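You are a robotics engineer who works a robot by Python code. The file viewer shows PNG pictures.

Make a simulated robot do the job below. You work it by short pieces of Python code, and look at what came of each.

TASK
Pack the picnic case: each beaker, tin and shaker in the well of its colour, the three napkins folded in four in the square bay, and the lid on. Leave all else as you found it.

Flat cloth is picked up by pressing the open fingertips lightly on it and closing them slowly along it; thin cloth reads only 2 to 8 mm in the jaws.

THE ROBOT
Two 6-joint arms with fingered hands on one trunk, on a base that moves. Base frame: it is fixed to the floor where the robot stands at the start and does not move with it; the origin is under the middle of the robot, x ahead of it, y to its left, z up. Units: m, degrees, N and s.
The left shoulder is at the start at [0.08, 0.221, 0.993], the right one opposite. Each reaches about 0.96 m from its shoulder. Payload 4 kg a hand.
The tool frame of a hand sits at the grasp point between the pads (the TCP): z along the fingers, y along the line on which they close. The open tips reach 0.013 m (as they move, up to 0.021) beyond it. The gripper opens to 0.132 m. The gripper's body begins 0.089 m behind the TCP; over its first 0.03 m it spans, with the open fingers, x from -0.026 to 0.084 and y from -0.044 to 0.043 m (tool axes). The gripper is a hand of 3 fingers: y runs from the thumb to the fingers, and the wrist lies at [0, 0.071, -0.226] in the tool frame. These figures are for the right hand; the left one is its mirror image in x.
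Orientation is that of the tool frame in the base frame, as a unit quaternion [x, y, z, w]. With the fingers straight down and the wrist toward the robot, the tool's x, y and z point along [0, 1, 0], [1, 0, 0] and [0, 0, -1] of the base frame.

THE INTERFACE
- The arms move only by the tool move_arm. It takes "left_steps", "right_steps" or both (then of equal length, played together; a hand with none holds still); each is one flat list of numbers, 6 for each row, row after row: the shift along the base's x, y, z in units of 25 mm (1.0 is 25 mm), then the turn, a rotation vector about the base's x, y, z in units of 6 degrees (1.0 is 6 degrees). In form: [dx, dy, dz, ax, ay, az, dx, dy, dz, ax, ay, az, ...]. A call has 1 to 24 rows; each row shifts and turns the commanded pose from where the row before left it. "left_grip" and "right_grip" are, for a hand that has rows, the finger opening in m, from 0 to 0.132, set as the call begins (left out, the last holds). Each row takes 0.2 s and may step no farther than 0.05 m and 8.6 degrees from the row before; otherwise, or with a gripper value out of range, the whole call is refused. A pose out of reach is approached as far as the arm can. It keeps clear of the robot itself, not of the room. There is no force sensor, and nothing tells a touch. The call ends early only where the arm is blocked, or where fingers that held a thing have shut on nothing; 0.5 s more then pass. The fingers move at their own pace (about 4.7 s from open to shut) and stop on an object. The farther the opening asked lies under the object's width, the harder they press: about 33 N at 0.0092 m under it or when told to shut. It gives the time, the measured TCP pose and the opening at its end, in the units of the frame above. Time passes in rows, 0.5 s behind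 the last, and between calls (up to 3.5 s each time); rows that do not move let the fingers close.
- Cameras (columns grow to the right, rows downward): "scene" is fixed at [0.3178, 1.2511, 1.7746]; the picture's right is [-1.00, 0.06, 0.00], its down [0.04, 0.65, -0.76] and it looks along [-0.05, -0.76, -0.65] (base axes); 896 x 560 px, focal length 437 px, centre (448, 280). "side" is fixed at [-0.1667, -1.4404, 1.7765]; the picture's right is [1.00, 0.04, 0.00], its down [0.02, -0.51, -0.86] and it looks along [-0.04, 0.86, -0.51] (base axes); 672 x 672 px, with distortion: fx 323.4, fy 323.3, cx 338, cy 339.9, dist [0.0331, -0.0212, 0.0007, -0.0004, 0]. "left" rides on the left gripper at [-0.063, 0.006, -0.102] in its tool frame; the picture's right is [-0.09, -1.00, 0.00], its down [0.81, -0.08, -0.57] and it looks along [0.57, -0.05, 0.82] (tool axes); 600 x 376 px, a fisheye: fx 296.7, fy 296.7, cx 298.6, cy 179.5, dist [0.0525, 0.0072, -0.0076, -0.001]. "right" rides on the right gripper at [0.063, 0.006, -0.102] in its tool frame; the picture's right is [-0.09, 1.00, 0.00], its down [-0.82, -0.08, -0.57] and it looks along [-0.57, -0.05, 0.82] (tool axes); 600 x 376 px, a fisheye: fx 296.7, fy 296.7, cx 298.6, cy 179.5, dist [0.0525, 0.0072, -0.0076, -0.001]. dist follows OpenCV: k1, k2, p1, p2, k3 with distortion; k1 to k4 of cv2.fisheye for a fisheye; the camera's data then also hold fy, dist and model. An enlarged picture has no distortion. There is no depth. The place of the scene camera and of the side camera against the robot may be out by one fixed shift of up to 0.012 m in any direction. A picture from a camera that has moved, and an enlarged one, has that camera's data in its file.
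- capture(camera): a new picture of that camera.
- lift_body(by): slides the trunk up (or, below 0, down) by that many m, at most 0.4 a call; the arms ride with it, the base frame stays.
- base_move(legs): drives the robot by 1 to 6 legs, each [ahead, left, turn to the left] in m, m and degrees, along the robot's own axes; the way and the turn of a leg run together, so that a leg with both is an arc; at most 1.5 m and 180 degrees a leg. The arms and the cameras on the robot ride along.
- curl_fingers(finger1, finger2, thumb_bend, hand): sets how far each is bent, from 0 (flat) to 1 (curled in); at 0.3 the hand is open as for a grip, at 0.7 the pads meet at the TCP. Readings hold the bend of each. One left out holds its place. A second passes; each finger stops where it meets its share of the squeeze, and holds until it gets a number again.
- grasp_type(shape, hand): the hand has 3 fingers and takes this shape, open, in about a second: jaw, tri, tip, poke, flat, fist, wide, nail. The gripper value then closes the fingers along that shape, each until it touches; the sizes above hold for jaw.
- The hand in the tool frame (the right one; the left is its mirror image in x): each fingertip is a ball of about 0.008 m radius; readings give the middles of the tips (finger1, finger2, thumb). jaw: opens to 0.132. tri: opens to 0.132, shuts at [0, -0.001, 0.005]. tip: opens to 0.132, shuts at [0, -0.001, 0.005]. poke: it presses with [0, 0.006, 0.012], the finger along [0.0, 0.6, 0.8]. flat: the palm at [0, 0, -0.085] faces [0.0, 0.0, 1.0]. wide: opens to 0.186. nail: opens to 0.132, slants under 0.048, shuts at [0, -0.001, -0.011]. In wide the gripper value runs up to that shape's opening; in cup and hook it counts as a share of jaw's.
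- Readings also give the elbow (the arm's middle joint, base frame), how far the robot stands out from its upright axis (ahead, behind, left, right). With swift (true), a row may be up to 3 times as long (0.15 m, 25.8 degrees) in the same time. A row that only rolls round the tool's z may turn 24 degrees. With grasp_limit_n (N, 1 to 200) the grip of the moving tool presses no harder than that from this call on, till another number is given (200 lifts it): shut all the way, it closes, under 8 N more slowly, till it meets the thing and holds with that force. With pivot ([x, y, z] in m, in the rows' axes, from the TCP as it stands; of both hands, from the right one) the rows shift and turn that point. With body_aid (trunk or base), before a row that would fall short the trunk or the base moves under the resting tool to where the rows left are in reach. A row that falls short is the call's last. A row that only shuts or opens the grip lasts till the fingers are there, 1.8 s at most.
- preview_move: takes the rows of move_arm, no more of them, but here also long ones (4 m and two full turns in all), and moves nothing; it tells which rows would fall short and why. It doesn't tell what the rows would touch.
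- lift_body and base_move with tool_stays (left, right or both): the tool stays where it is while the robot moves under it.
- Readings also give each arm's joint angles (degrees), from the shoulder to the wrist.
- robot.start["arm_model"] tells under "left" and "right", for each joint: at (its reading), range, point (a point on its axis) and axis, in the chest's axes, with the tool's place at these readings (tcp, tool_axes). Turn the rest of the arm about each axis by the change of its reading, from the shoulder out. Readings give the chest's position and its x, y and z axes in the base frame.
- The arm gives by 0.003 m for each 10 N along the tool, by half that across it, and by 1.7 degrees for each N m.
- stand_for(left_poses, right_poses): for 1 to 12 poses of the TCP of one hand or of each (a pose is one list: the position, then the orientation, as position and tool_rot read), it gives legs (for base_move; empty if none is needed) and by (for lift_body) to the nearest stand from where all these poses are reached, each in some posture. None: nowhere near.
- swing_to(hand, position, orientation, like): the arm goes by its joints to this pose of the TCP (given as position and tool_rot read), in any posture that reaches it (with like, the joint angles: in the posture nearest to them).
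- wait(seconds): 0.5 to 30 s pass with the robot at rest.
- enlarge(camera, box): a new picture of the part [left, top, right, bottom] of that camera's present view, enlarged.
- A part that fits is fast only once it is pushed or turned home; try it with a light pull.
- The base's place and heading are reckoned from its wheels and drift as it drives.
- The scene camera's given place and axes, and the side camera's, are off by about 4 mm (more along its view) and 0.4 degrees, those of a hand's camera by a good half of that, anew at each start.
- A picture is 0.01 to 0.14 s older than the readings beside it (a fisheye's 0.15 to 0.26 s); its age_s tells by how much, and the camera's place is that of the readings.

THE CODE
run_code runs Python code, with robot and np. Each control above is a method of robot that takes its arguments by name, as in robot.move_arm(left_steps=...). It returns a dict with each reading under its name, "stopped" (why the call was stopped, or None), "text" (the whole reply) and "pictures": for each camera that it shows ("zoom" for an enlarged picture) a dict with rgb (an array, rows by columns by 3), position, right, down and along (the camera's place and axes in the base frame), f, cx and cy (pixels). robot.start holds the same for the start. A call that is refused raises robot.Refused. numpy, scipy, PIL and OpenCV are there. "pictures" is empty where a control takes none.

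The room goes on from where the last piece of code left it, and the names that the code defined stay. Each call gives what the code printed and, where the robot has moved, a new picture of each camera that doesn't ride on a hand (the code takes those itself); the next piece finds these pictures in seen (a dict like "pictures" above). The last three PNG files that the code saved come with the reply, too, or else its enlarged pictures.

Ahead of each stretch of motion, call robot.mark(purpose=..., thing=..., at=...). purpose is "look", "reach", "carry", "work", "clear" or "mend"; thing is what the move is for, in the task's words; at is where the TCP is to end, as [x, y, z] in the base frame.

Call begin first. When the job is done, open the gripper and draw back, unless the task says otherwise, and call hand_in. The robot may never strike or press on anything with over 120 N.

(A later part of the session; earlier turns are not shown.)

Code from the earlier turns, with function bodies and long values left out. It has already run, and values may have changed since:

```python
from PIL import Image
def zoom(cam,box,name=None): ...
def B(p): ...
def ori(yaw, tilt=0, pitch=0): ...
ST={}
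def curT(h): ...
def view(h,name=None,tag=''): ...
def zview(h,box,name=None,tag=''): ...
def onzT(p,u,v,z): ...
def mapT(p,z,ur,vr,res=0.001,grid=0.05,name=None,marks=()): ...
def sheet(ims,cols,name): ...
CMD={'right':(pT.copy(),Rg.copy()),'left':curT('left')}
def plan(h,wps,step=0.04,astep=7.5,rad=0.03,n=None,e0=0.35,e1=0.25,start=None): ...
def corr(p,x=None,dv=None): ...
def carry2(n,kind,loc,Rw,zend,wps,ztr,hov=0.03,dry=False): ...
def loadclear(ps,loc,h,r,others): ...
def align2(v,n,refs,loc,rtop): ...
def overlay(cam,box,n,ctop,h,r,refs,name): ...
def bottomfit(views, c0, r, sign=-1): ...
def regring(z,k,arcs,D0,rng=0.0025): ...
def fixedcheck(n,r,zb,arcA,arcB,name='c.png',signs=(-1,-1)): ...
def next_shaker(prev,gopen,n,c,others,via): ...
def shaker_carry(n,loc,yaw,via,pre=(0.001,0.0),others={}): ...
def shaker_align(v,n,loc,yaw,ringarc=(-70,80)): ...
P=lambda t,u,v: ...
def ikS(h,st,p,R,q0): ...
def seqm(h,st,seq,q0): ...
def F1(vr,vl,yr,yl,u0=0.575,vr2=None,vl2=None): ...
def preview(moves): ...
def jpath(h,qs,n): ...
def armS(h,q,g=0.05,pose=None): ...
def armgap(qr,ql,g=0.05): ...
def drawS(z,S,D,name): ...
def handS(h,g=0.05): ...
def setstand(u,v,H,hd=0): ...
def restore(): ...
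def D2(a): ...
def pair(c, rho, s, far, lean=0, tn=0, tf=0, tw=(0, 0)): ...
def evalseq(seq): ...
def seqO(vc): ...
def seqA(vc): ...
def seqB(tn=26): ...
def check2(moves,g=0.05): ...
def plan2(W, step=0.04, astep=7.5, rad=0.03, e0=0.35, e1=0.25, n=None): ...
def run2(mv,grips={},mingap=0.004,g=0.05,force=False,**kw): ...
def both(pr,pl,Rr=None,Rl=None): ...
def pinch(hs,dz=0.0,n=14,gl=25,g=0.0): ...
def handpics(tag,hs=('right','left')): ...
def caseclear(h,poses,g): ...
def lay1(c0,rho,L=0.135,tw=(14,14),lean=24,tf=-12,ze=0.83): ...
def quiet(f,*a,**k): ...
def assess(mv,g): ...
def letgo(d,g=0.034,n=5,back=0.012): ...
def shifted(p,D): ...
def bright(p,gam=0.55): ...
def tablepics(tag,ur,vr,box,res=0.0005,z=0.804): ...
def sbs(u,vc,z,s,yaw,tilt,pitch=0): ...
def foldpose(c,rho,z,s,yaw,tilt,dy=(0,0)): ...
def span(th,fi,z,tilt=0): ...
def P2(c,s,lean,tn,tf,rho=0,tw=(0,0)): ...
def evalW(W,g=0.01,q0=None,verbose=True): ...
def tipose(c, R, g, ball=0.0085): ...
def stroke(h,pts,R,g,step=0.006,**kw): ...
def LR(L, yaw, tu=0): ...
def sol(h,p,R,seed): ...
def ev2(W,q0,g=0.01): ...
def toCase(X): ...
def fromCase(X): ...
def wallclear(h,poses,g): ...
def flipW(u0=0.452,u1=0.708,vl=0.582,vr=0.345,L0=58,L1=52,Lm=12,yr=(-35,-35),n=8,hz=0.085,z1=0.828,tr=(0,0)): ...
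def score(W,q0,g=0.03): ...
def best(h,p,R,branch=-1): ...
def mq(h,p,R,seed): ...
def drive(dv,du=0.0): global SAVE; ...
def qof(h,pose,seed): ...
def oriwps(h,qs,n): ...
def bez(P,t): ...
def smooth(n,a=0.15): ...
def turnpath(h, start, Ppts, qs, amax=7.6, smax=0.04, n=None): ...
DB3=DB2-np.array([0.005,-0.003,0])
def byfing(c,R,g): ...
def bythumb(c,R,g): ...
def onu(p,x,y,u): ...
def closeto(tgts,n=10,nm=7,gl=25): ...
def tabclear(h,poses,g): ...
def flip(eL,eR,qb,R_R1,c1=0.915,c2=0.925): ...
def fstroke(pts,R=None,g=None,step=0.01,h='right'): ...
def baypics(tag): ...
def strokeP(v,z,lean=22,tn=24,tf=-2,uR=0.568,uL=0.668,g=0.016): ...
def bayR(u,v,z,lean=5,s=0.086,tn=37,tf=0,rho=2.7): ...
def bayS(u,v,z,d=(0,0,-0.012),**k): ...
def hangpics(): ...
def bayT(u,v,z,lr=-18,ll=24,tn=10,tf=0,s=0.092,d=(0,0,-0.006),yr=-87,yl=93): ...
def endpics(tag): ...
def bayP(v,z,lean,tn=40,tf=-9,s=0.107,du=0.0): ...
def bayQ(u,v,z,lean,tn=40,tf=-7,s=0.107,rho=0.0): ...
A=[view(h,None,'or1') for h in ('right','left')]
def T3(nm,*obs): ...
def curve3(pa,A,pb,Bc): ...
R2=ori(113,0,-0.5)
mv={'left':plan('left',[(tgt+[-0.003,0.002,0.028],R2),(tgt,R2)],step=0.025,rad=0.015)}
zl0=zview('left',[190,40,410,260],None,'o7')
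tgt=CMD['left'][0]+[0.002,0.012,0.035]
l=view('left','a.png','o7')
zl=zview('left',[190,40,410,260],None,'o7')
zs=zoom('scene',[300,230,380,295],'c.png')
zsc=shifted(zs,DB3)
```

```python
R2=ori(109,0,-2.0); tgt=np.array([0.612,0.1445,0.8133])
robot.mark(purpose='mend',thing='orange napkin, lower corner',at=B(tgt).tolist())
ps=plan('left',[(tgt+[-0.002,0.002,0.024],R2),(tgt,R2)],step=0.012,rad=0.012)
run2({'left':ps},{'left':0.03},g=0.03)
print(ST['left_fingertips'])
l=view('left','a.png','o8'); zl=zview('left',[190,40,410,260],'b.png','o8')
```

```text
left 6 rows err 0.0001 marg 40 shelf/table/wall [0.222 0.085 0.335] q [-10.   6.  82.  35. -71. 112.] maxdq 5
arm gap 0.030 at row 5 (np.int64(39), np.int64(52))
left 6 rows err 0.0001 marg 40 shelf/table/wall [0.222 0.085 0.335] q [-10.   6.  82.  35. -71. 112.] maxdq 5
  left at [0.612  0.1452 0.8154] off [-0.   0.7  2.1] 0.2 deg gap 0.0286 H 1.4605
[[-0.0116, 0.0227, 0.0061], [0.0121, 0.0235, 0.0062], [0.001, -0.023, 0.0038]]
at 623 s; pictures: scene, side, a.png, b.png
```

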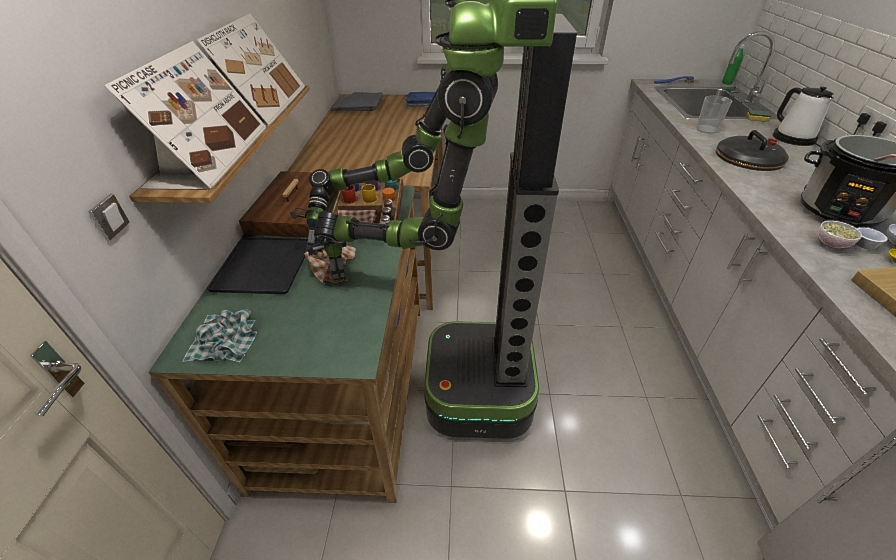

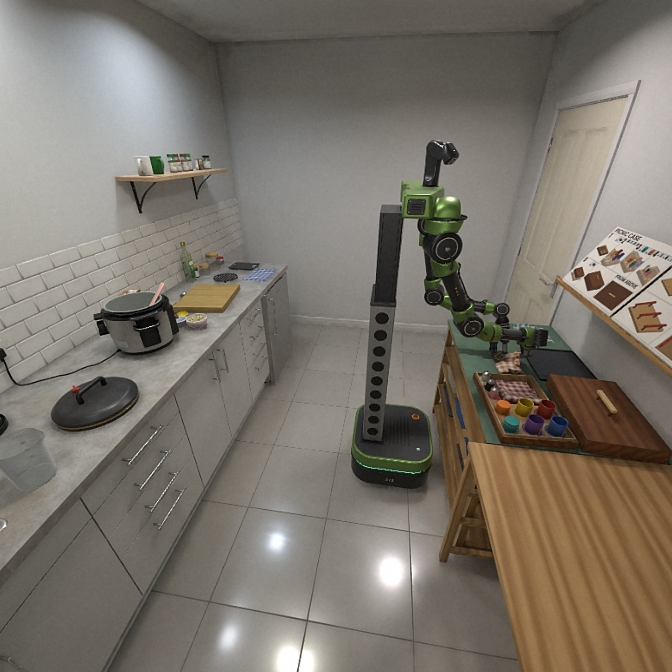

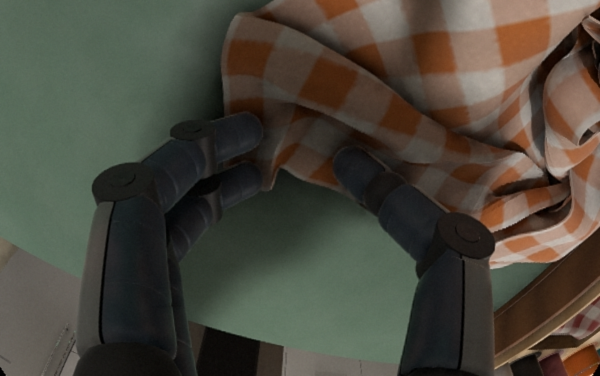

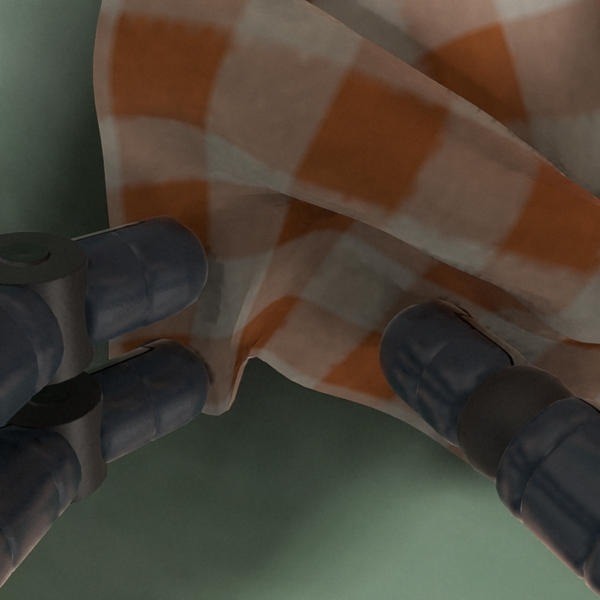

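```python
pinch(['left'],dz=0.0,n=9)
l=view('left','a.png','o9'); zl=zview('left',[190,40,410,260],'b.png','o9')
```

```text
left gap 0.0037 [[-0.0123, -0.0009, 0.0032], [0.0115, -0.0024, 0.0018], [0.0007, -0.0111, 0.001]] [0.6116 0.1456 0.8137] off [-0.4  1.1  0.4]
at 626 s; pictures: scene, side, a.png, b.png
```

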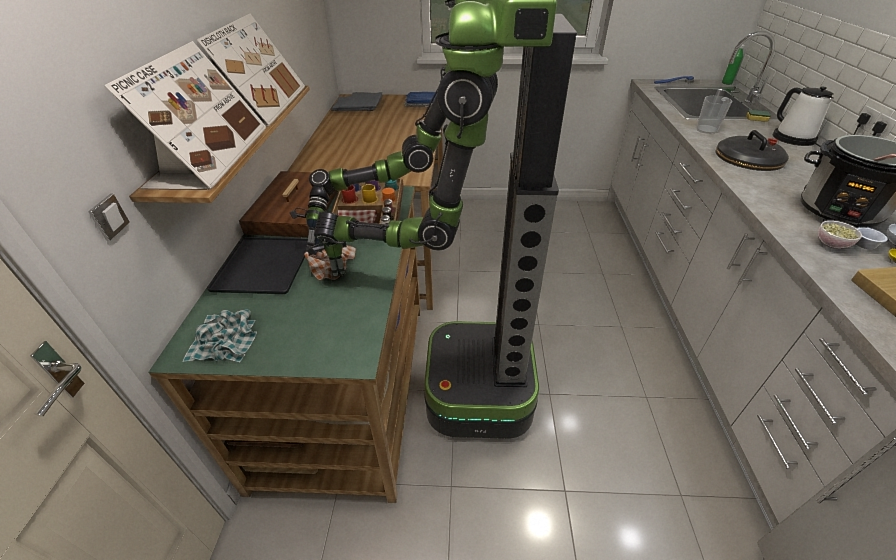

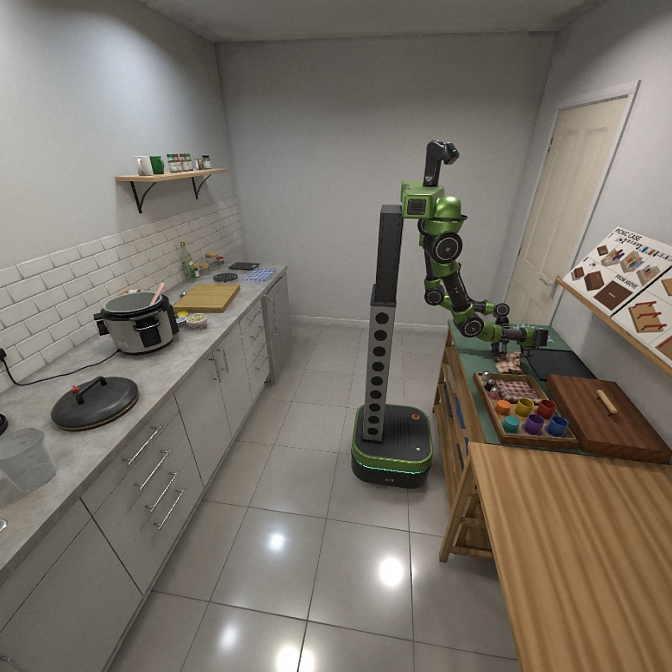

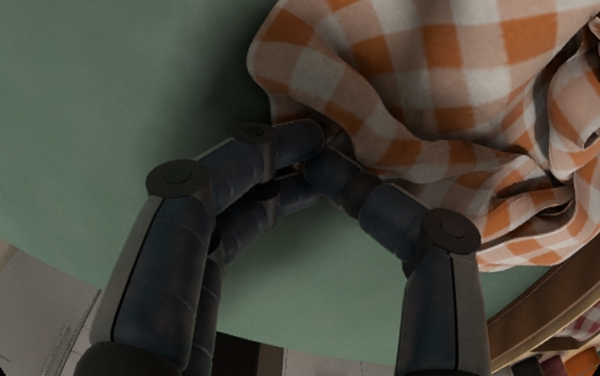

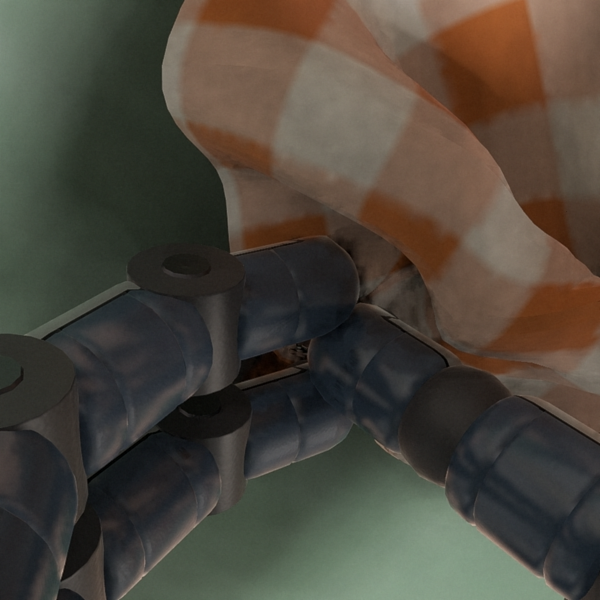

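```python
tgt=CMD['left'][0]+[-0.005,0.018,0.04]
robot.mark(purpose='carry',thing='orange napkin',at=B(tgt).tolist())
run2({'left':plan('left',[(tgt,LR(3,103,5))],step=0.02)},{},g=0.01)
print(ST['left_fingertips'])
l=view('left','a.png','o10'); zl=zview('left',[190,40,410,260],'b.png','o10')
zs=zoom('scene',[300,230,380,295],'c.png')
```

```text
left 5 rows err 0.0001 marg 37 shelf/table/wall [0.228 0.092 0.338] q [ -5.   2.  92.  41. -78. 103.] maxdq 3
arm gap 0.040 at row 0 (np.int64(39), np.int64(51))
left 5 rows err 0.0001 marg 37 shelf/table/wall [0.228 0.092 0.338] q [ -5.   2.  92.  41. -78. 103.] maxdq 3
  left at [0.606  0.1641 0.8532] off [-1.   1.6 -0.1] 0.2 deg gap 0.0033 H 1.4604
[[-0.0123, -0.0009, 0.0032], [0.0115, -0.0024, 0.0018], [0.0001, -0.01, 0.0011]]
at 628 s; pictures: scene, side, a.png, b.png, c.png
```

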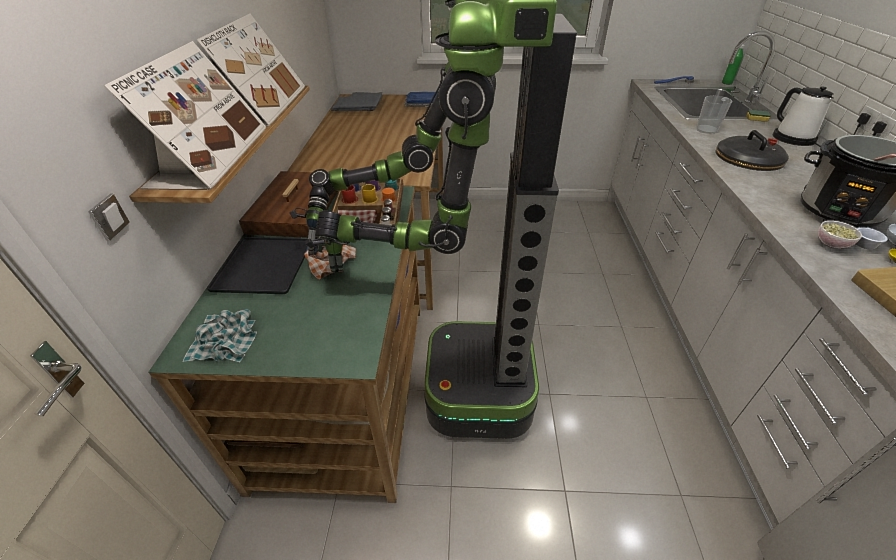

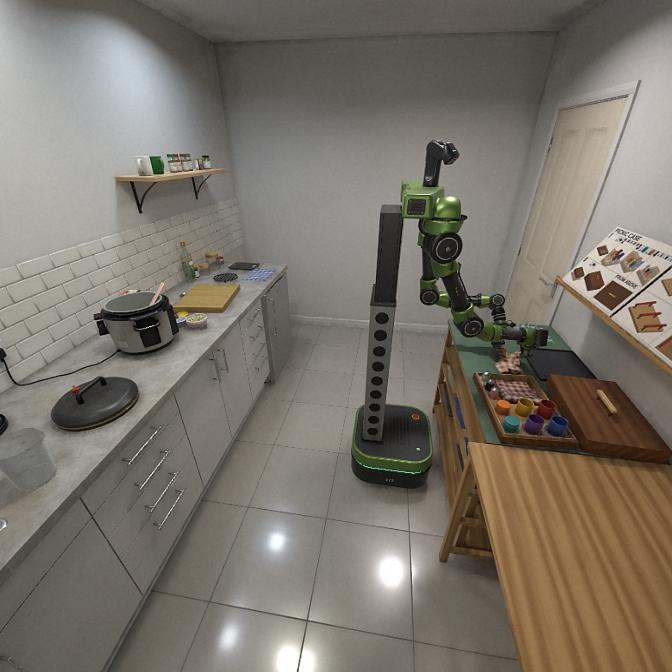

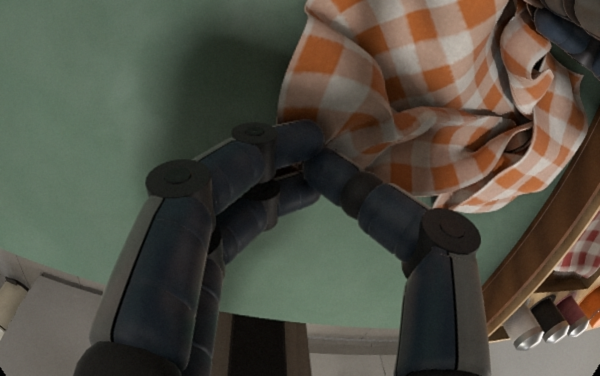

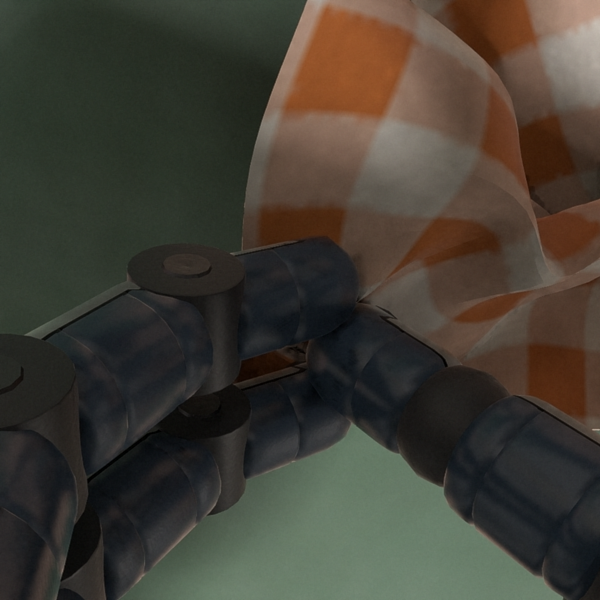

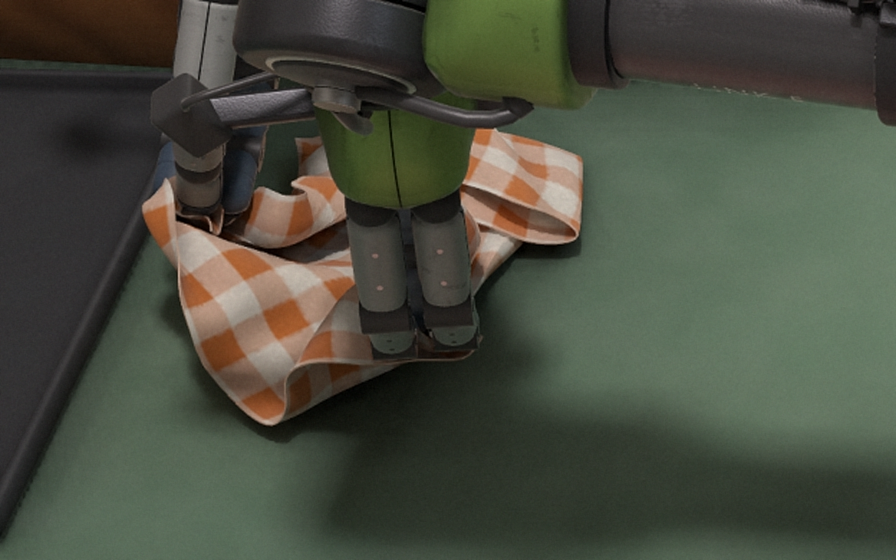

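```python
W=[{'right':(np.array([0.65,0.045,0.895]),LR(-22,-85,10)),'left':(np.array([0.61,0.20,0.88]),LR(8,72,24))},
   {'right':(np.array([0.57,0.045,0.935]),LR(-18,-90,12)),'left':(np.array([0.645,0.22,0.905]),LR(20,20,43))},
   {'right':(np.array([0.515,0.09,0.96]),LR(-16,-90,14)),'left':(np.array([0.69,0.21,0.935]),LR(30,-35,41))},
   {'right':(np.array([0.485,0.15,0.985]),LR(-18,-90,14)),'left':(np.array([0.718,0.15,0.985]),LR(40,-90,17))}]
mv=plan2(W,step=0.035,rad=0.05)
print([round(float(np.linalg.norm(a[0]-b[0])),3) for a,b in zip(mv['right'],mv['left'])])
gp,Q=check2(mv,0.01)
```

```text
[0.133, 0.133, 0.137, 0.143, 0.149, 0.154, 0.159, 0.163, 0.168, 0.173, 0.177, 0.182, 0.186, 0.19, 0.193, 0.196, 0.199, 0.202, 0.205, 0.207, 0.209, 0.211, 0.214, 0.217, 0.222, 0.227, 0.231, 0.233]
right 28 rows err 0.0001 marg 26 shelf/table/wall [0.145 0.127 0.258] q [-36. -10. 121.  39. -65. 122.] maxdq 5
left 28 rows err 0.0001 marg 16 shelf/table/wall [0.136 0.127 0.307] q [ -5.  16.  95.  -2. -98. -75.] maxdq 8
arm gap 0.047 at row 27 (np.int64(43), np.int64(72))
at 628 s; pictures: none, as the robot has not moved
```

```python
robot.mark(purpose='work',thing='orange napkin, spread by two corners',at=B([0.718,0.15,0.985]).tolist())
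run2(mv,{},g=0.01)
A=[view(h,None,'o11') for h in ('right','left')]; sheet([Image.fromarray(a['rgb']) for a in A],2,'a.png')
zs=zoom('scene',[280,190,420,300],'b.png'); zd=zoom('side',[450,290,560,400],'c.png')
```

```text
right 28 rows err 0.0001 marg 26 shelf/table/wall [0.145 0.127 0.258] q [-36. -10. 121.  39. -65. 122.] maxdq 5
left 28 rows err 0.0001 marg 16 shelf/table/wall [0.136 0.127 0.307] q [ -5.  16.  95.  -2. -98. -75.] maxdq 8
arm gap 0.047 at row 27 (np.int64(43), np.int64(72))
right 28 rows err 0.0001 marg 26 shelf/table/wall [0.145 0.127 0.258] q [-36. -10. 121.  39. -65. 122.] maxdq 5
left 28 rows err 0.0001 marg 16 shelf/table/wall [0.136 0.127 0.307] q [ -5.  16.  95.  -2. -98. -75.] maxdq 8
  right at [0.5571 0.0586 0.941 ] off [0.1 0.9 0.2] 0.3 deg gap 0.0 H 1.4604
  left at [0.656  0.2187 0.9121] off [-0.5  2.1 -0.6] 0.4 deg gap 0.0026 H 1.4604
STOPPED: stopped in row 14 (left hand): the held thing left the tool; the commanded pose is now the measured one
  right at [0.4855 0.1502 0.9849] off [ 0.5  0.2 -0.1] 0.4 deg gap 0.0 H 1.4604
  left at [0.7174 0.1514 0.9848] off [-0.6  1.4 -0.2] 0.4 deg gap 0.0 H 1.4604
clock: 635.0
left_position: [0.7293, 0.0756, 0.9848]
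left_tool_rot: [0.932, 0.002, 0.121, 0.342]
left_finger_gap: 0.0
left_shape: jaw
left_bend: [0.72, 0.72, 0.71]
left_fingertips: [[-0.0123, 0.0033, 0.005], [0.0121, 0.0026, 0.0052], [-0.0003, -0.0064, 0.0034]]
left_joint angles: [-5.4, 15.8, 0.0, 95.2, -2.6, -98.2, -74.7]
left_elbow: [0.343, 0.229, 1.11]
right_position: [0.4985, 0.0986, 0.9849]
right_tool_rot: [0.979, -0.07, 0.126, -0.147]
right_finger_gap: 0.0
right_shape: jaw
right_bend: [0.71, 0.72, 0.7]
right_fingertips: [[0.0124, 0.0043, 0.0053], [-0.012, 0.0029, 0.005], [0.0001, -0.0037, 0.004]]
right_joint angles: [-35.9, -9.7, 0.0, 120.9, 38.7, -65.5, 121.9]
right_elbow: [0.142, -0.197, 1.085]
left joints allow a turn about the tool's z of: [90.0, -30.0]
right joints allow a turn about the tool's z of: [30.0, -70.0]
trunk travel left (down, up): [-0.713, 0.127]
robot x, y, heading: [0.1075, 0.0454, -5.5]
stands out: [0.64, 0.29, 0.3, 0.32]
chest position: [0.109, 0.0433, 1.4604]
chest axes: [[0.9952, -0.0977, -0.0019], [0.0977, 0.9952, -0.0002], [0.002, 0.0, 1.0]]
stopped in row 14 (left hand): the held thing left the tool; the commanded pose is now the measured one
Traceback (most recent call last):
  File "code273", line 2, in <module>
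    run2(mv,{},g=0.01)
    ~~~~^^^^^^^^^^^^^^
  File "code56", line 36, in run2
    return run(mv,grips,force=force,**kw)
  File "code14", line 74, in run
    if r.get('stopped'): print(r['text']); raise RuntimeError('stopped')
                                           ^^^^^^^^^^^^^^^^^^^^^^^^^^^^^
RuntimeError: stopped
at 635 s; pictures: scene, side
```

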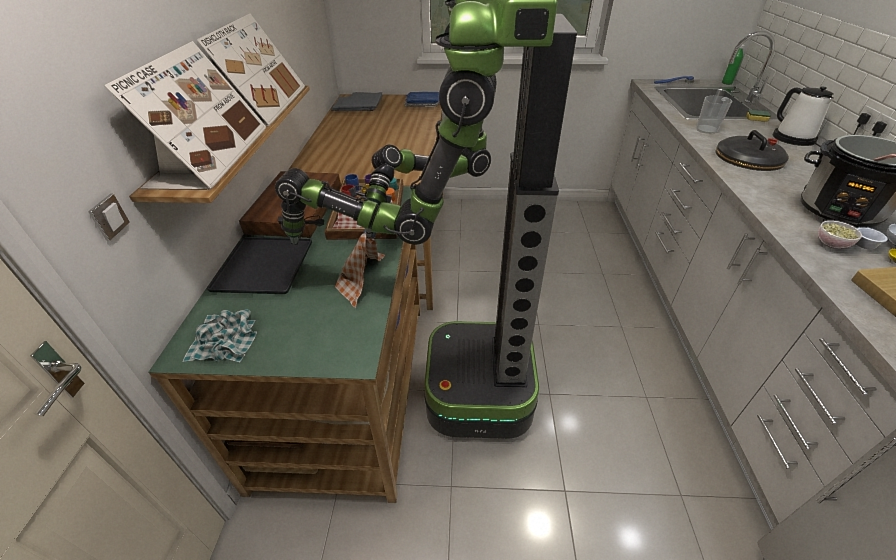

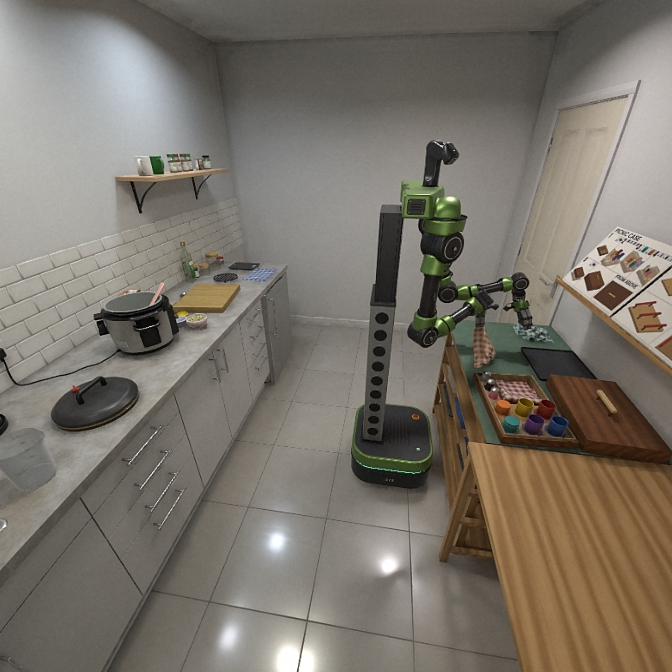

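```python
for h in CMD: CMD[h]=curT(h) if h=='left' else CMD[h]
A=[view(h,None,'o11') for h in ('right','left')]; sheet([Image.fromarray(a['rgb']) for a in A],2,'a.png')
zs=zoom('scene',[310,220,410,312],'b.png'); zd=zoom('side',[450,300,525,375],'c.png')
```

```text
at 635 s; pictures: a.png, b.png, c.png
```

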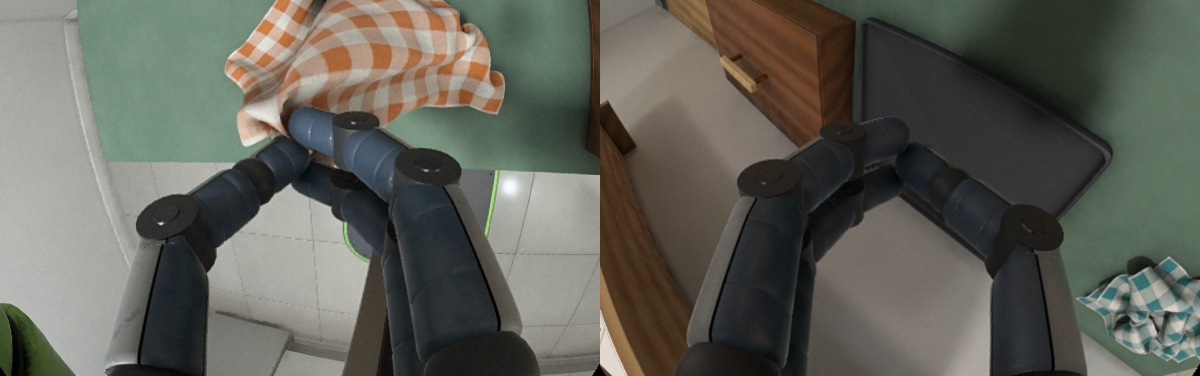

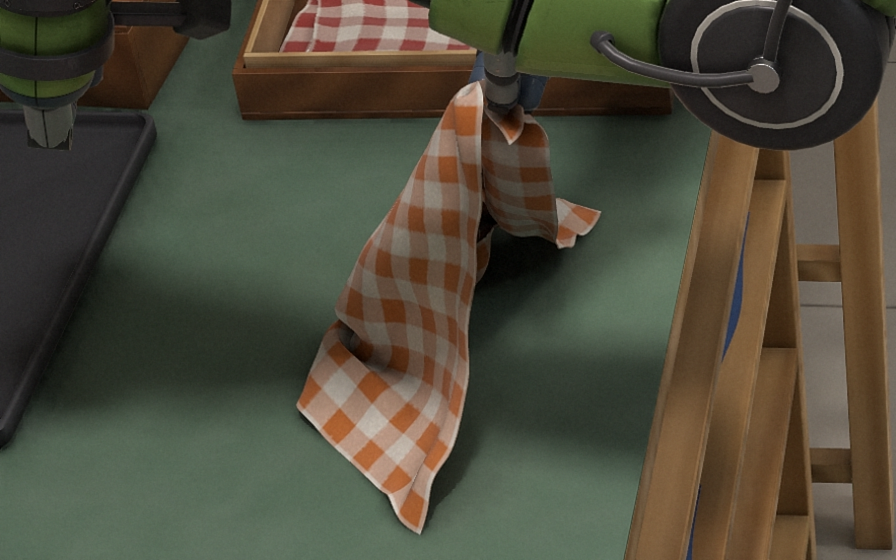

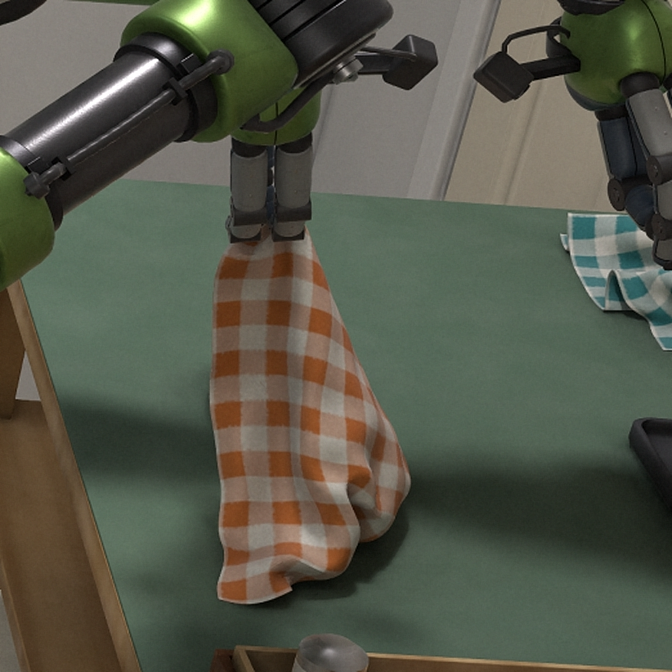

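```python
zsc=shifted(zs,DB3); rc=corr(A[0])
print('C2',onzT(zsc,419,533,0.804),onzT(rc,225,72,0.804)); 
T3('C2',(zsc,419,533),(rc,224,71))
print('C3',onzT(zsc,297,406,0.803)); print('C4',onzT(zsc,600,212,0.803))
zr=zview('right',[205,0,325,120],'b.png','o11')
m2=mapT(zsc,0.804,(0.46,0.70),(0.10,0.34),res=0.0004,grid=0.02,name='a.png')
q0={h:np.array(ST[h+'_joint angles']) for h in CMD}
for yaw in (-50,-65,-80):
  for H in (1.46,1.50):
    setstand(0.104,0.052,H,0.6)
    print(yaw,H); ev2([{'right':(np.array([0.48,0.07,0.92]),LR(-22,-90,10)),'left':(np.array([0.555,0.235,0.814]),LR(0,yaw,0))}],q0,g=0.04)
restore()
```

```text
C2 [0.5281 0.2949 0.804 ] [0.5274 0.2941 0.804 ]
C2 [0.5283 0.295  0.8041] [0.0003, 0.0003]
C3 [0.6153 0.1978 0.803 ]
C4 [0.4752 0.0174 0.803 ]
-50 1.46
r e0.000 m32 [-19, -17, 115, 57, -70, 100] c[0.33, 0.18, 0.48] l e0.021 m0 [-13, 8, 79, -26, -115, -44] c[0.21, 0.08, 0.37] gap 0.061 33 58
-50 1.5
r e0.000 m39 [-19, -17, 108, 59, -66, 94] c[0.33, 0.18, 0.48] l e0.000 m3 [-13, 10, 70, -25, -112, -40] c[0.21, 0.09, 0.37] gap 0.058 33 58
-65 1.46
r e0.000 m32 [-19, -17, 115, 57, -70, 100] c[0.33, 0.18, 0.48] l e0.000 m2 [-15, 6, 81, -32, -112, -57] c[0.23, 0.09, 0.39] gap 0.057 39 77
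-65 1.5
r e0.000 m39 [-19, -17, 108, 59, -66, 94] c[0.33, 0.18, 0.48] l e0.000 m9 [-15, 7, 73, -31, -106, -53] c[0.22, 0.09, 0.39] gap 0.062 39 77
-80 1.46
r e0.000 m32 [-19, -17, 115, 57, -70, 100] c[0.33, 0.18, 0.48] l e0.000 m10 [-16, 4, 84, -37, -105, -69] c[0.24, 0.09, 0.41] gap 0.047 39 77
-80 1.5
r e0.000 m39 [-19, -17, 108, 59, -66, 94] c[0.33, 0.18, 0.48] l e0.000 m16 [-16, 5, 76, -36, -99, -64] c[0.24, 0.09, 0.4] gap 0.052 39 77
at 635 s; pictures: b.png, a.png
```

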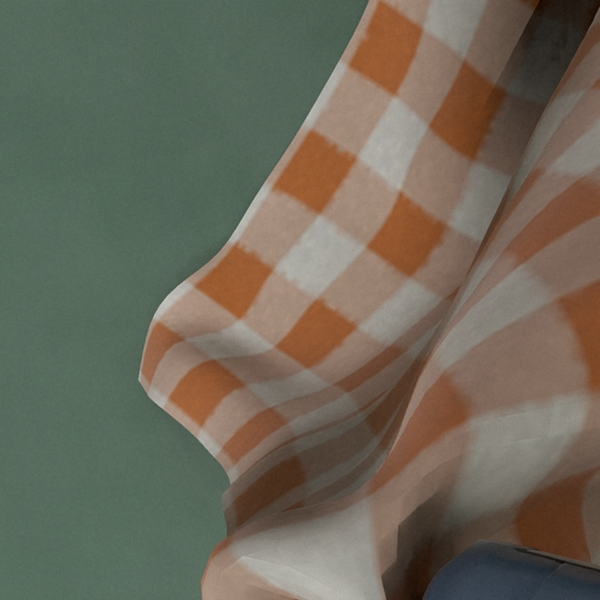

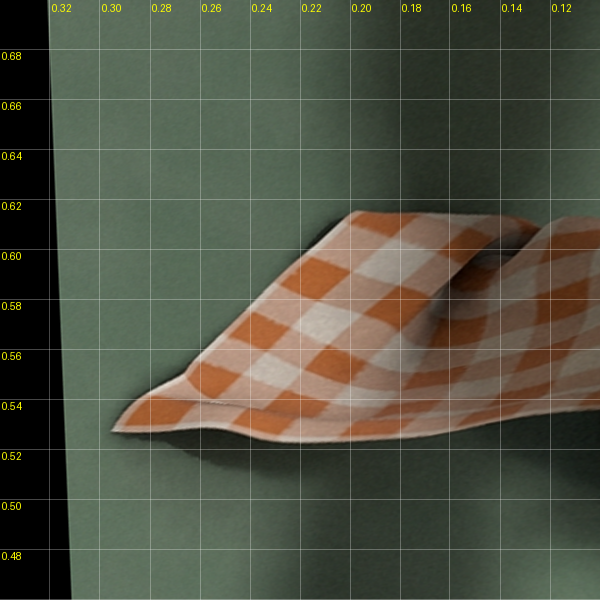

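```python
pr=np.array([0.475,0.062,0.872]); RR=LR(-20,-92,8); pl=np.array([0.555,0.255,0.865]); RL=LR(6,-78,10)
W=[{'right':(np.array([0.48,0.10,0.935]),LR(-19,-91,12)),'left':(np.array([0.65,0.25,0.93]),LR(25,-84,14))},{'right':(pr,RR),'left':(pl,RL)}]
mv=plan2(W,step=0.035,rad=0.06)
print([round(float(np.linalg.norm(a[0]-[0.528,0.295,0.803])),3) for a in mv['right']])
print(wallclear('right',mv['right'],0.01))
robot.mark(purpose='mend',thing='orange napkin, slipped corner',at=B(pl).tolist())
run2(mv,{'left':0.04},g=0.04)
A=[view(h,None,'o12') for h in ('right','left')]; sheet([Image.fromarray(a['rgb']) for a in A],2,'a.png')
zl=zview('left',[170,40,430,300],'b.png','o12')
zs=zoom('scene',[310,235,400,315],'c.png')
```

```text
[0.236, 0.236, 0.236, 0.237, 0.239, 0.24, 0.243, 0.245, 0.247, 0.249]
(0.0956, 'box4')
right 10 rows err 0.0001 marg 26 shelf/table/wall [0.307 0.136 0.484] q [-18. -17. 108.  58. -67.  97.] maxdq 4
left 10 rows err 0.0000 marg 12 shelf/table/wall [0.143 0.135 0.314] q [ -11.   -4.  102.  -33. -103.  -70.] maxdq 5
arm gap 0.052 at row 0 (np.int64(41), np.int64(72))
right 10 rows err 0.0001 marg 26 shelf/table/wall [0.307 0.136 0.484] q [-18. -17. 108.  58. -67.  97.] maxdq 4
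left 10 rows err 0.0000 marg 12 shelf/table/wall [0.143 0.135 0.314] q [ -11.   -4.  102.  -33. -103.  -70.] maxdq 5
  right at [0.4756 0.0619 0.8718] off [ 0.6 -0.1 -0.2] 0.4 deg gap 0.0 H 1.4604
  left at [0.5541 0.2547 0.8653] off [-0.9 -0.3  0.3] 0.2 deg gap 0.0398 H 1.4604
at 638 s; pictures: scene, side, a.png, b.png, c.png
```

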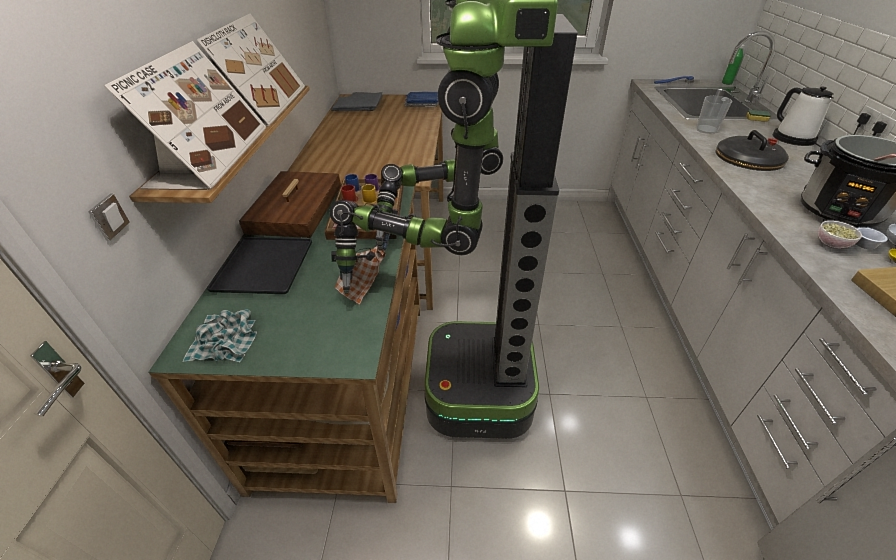

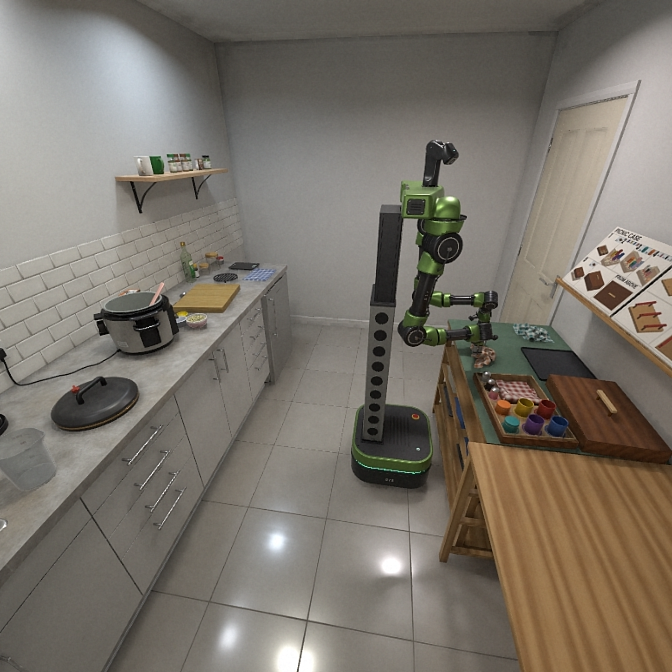

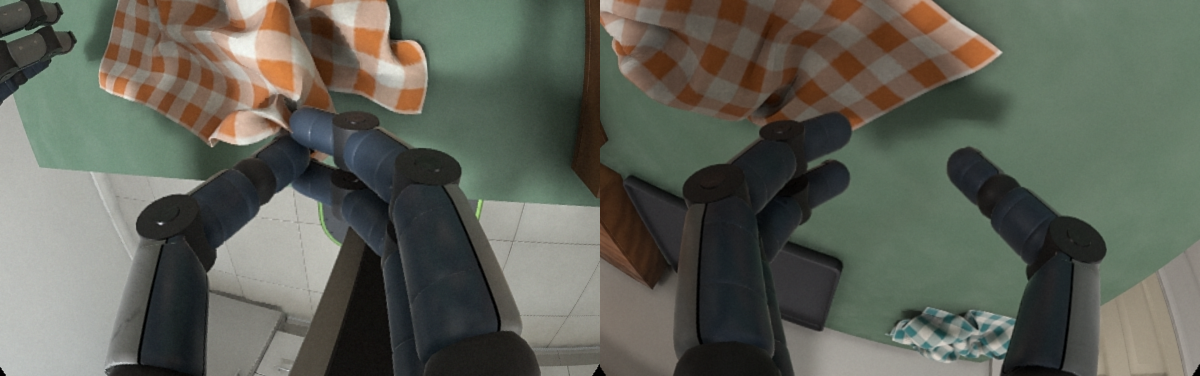

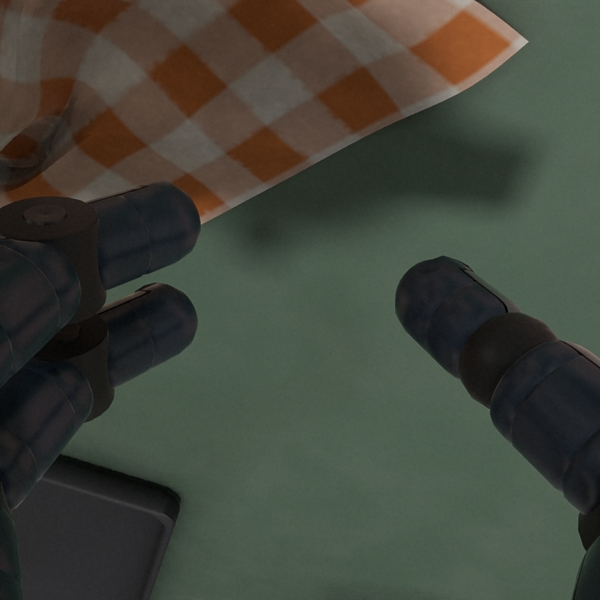

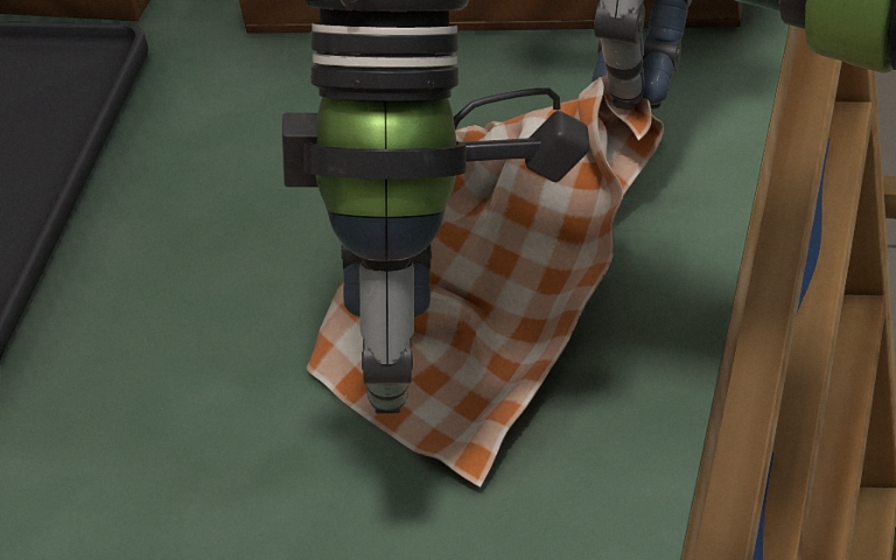

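```python
zlc=corr(zl); zsc=shifted(zs,DB3)
C2=T3('C2',(zlc,528,42),(zsc,481,486))
for nm,px in (('C2',(528,42)),('end edge',(476,0)),('side',(400,118)),('side2',(205,222))): print(nm,onzT(zlc,*px,0.803).round(4))
m1=mapT(corr(A[1]),0.803,(0.47,0.63),(0.16,0.32),res=0.00028,grid=0.02,name='a.png')
m2=mapT(zsc,0.804,(0.47,0.63),(0.16,0.32),res=0.00028,grid=0.02,name='b.png')
```

```text
C2 [0.513  0.2867 0.8102] [0.0015, 0.0015]
C2 [0.5132 0.2885 0.803 ]
end edge [0.5091 0.2732 0.803 ]
side [0.5404 0.2685 0.803 ]
side2 [0.5926 0.2259 0.803 ]
at 638 s; pictures: a.png, b.png
```

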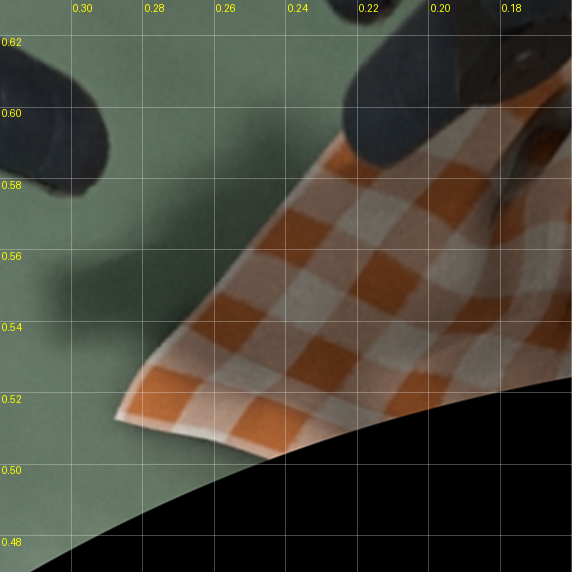

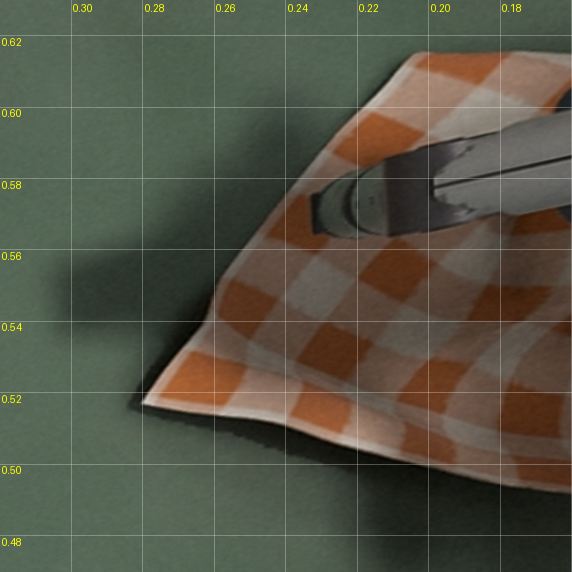

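```python
yaw=-77; R2=ori(yaw,0,-1.0); tgt=np.array([0.526,0.2385,0.8136])
print(mq('left',tgt,R2,ST['left_joint angles']),mq('left',tgt+[0.004,0.003,0.025],LR(1,yaw,4),ST['left_joint angles']))
ps=plan('left',[(tgt+[0.003,0.002,0.024],LR(1,yaw,3)),(tgt,R2)],step=0.022,rad=0.012)
robot.mark(purpose='mend',thing='orange napkin, slipped corner',at=B(tgt).tolist())
run2({'left':ps},{},g=0.04)
print(ST['left_fingertips'])
l=view('left','a.png','o13'); zl=zview('left',[170,40,430,300],'b.png','o13')
```

```text
(8, array([ -16.1605,   -0.5209,    0.    ,   89.2981,  -35.1389, -106.6755,  -66.1949])) (7, array([ -16.1534,   -2.6233,    0.    ,   95.8475,  -36.2725, -107.3568,  -66.6484]))
left 6 rows err 0.0001 marg 7 shelf/table/wall [0.264 0.086 0.432] q [ -16.   -1.   89.  -35. -107.  -66.] maxdq 4
arm gap 0.073 at row 5 (np.int64(41), np.int64(70))
left 6 rows err 0.0001 marg 7 shelf/table/wall [0.264 0.086 0.432] q [ -16.   -1.   89.  -35. -107.  -66.] maxdq 4
  left at [0.5256 0.2383 0.8151] off [-0.4 -0.2  1.5] 0.3 deg gap 0.0398 H 1.4605
[[-0.0122, 0.0279, 0.0048], [0.0125, 0.0281, 0.0057], [0.0004, -0.0292, 0.0036]]
at 639 s; pictures: scene, side, a.png, b.png
```

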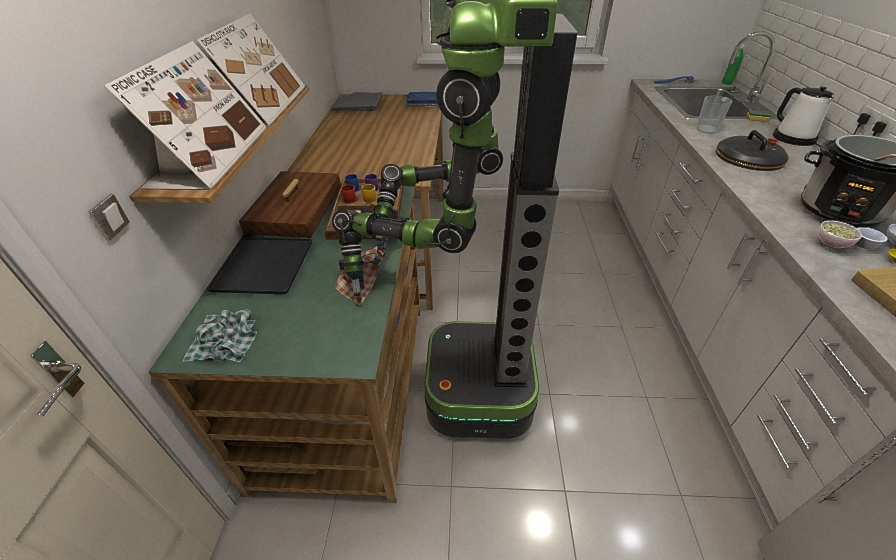

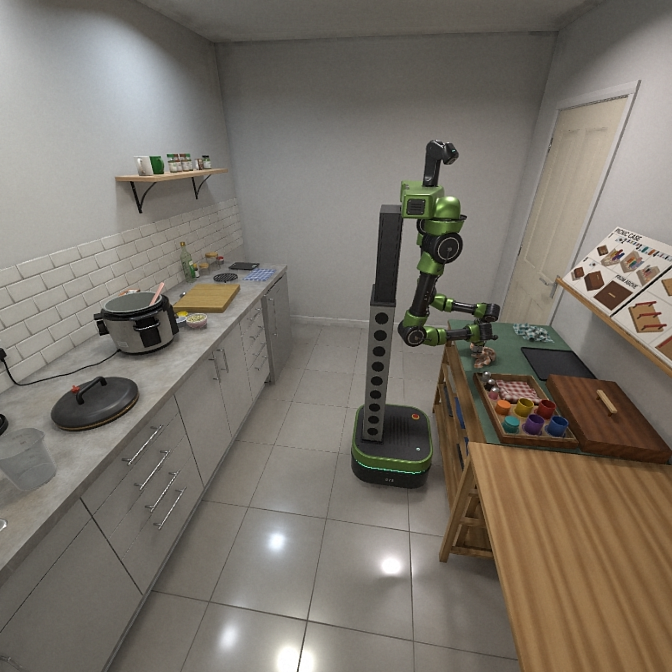

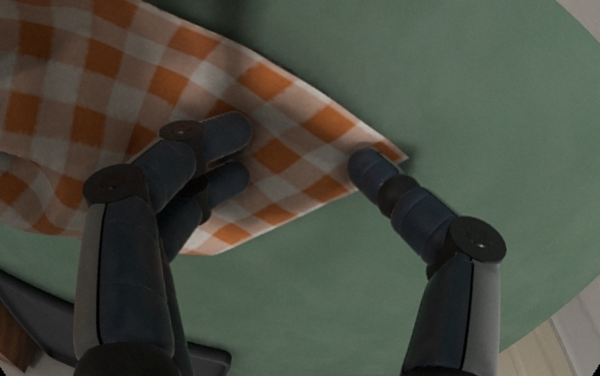

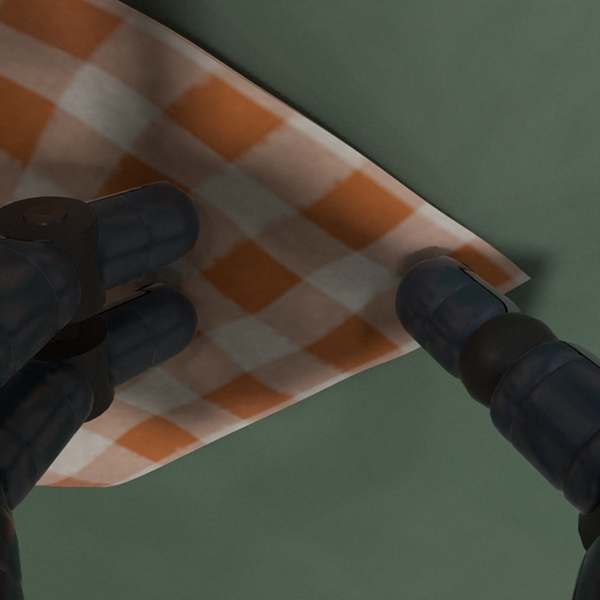

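```python
pinch(['left'],dz=0.0,n=11)
l=view('left','a.png','o14'); zl=zview('left',[170,40,430,300],'b.png','o14')
zs=zoom('scene',[325,255,390,315],'c.png')
```

```text
STOPPED: stopped in row 3 (left hand): the held thing left the tool; the commanded pose is now the measured one
left gap 0.0013 [[-0.012, -0.0041, 0.003], [0.0124, -0.0051, 0.0024], [0.0008, -0.014, 0.0014]] [0.5252 0.2383 0.8137] off [-0.8 -0.2  0.1]
at 642 s; pictures: scene, side, a.png, b.png, c.png
```

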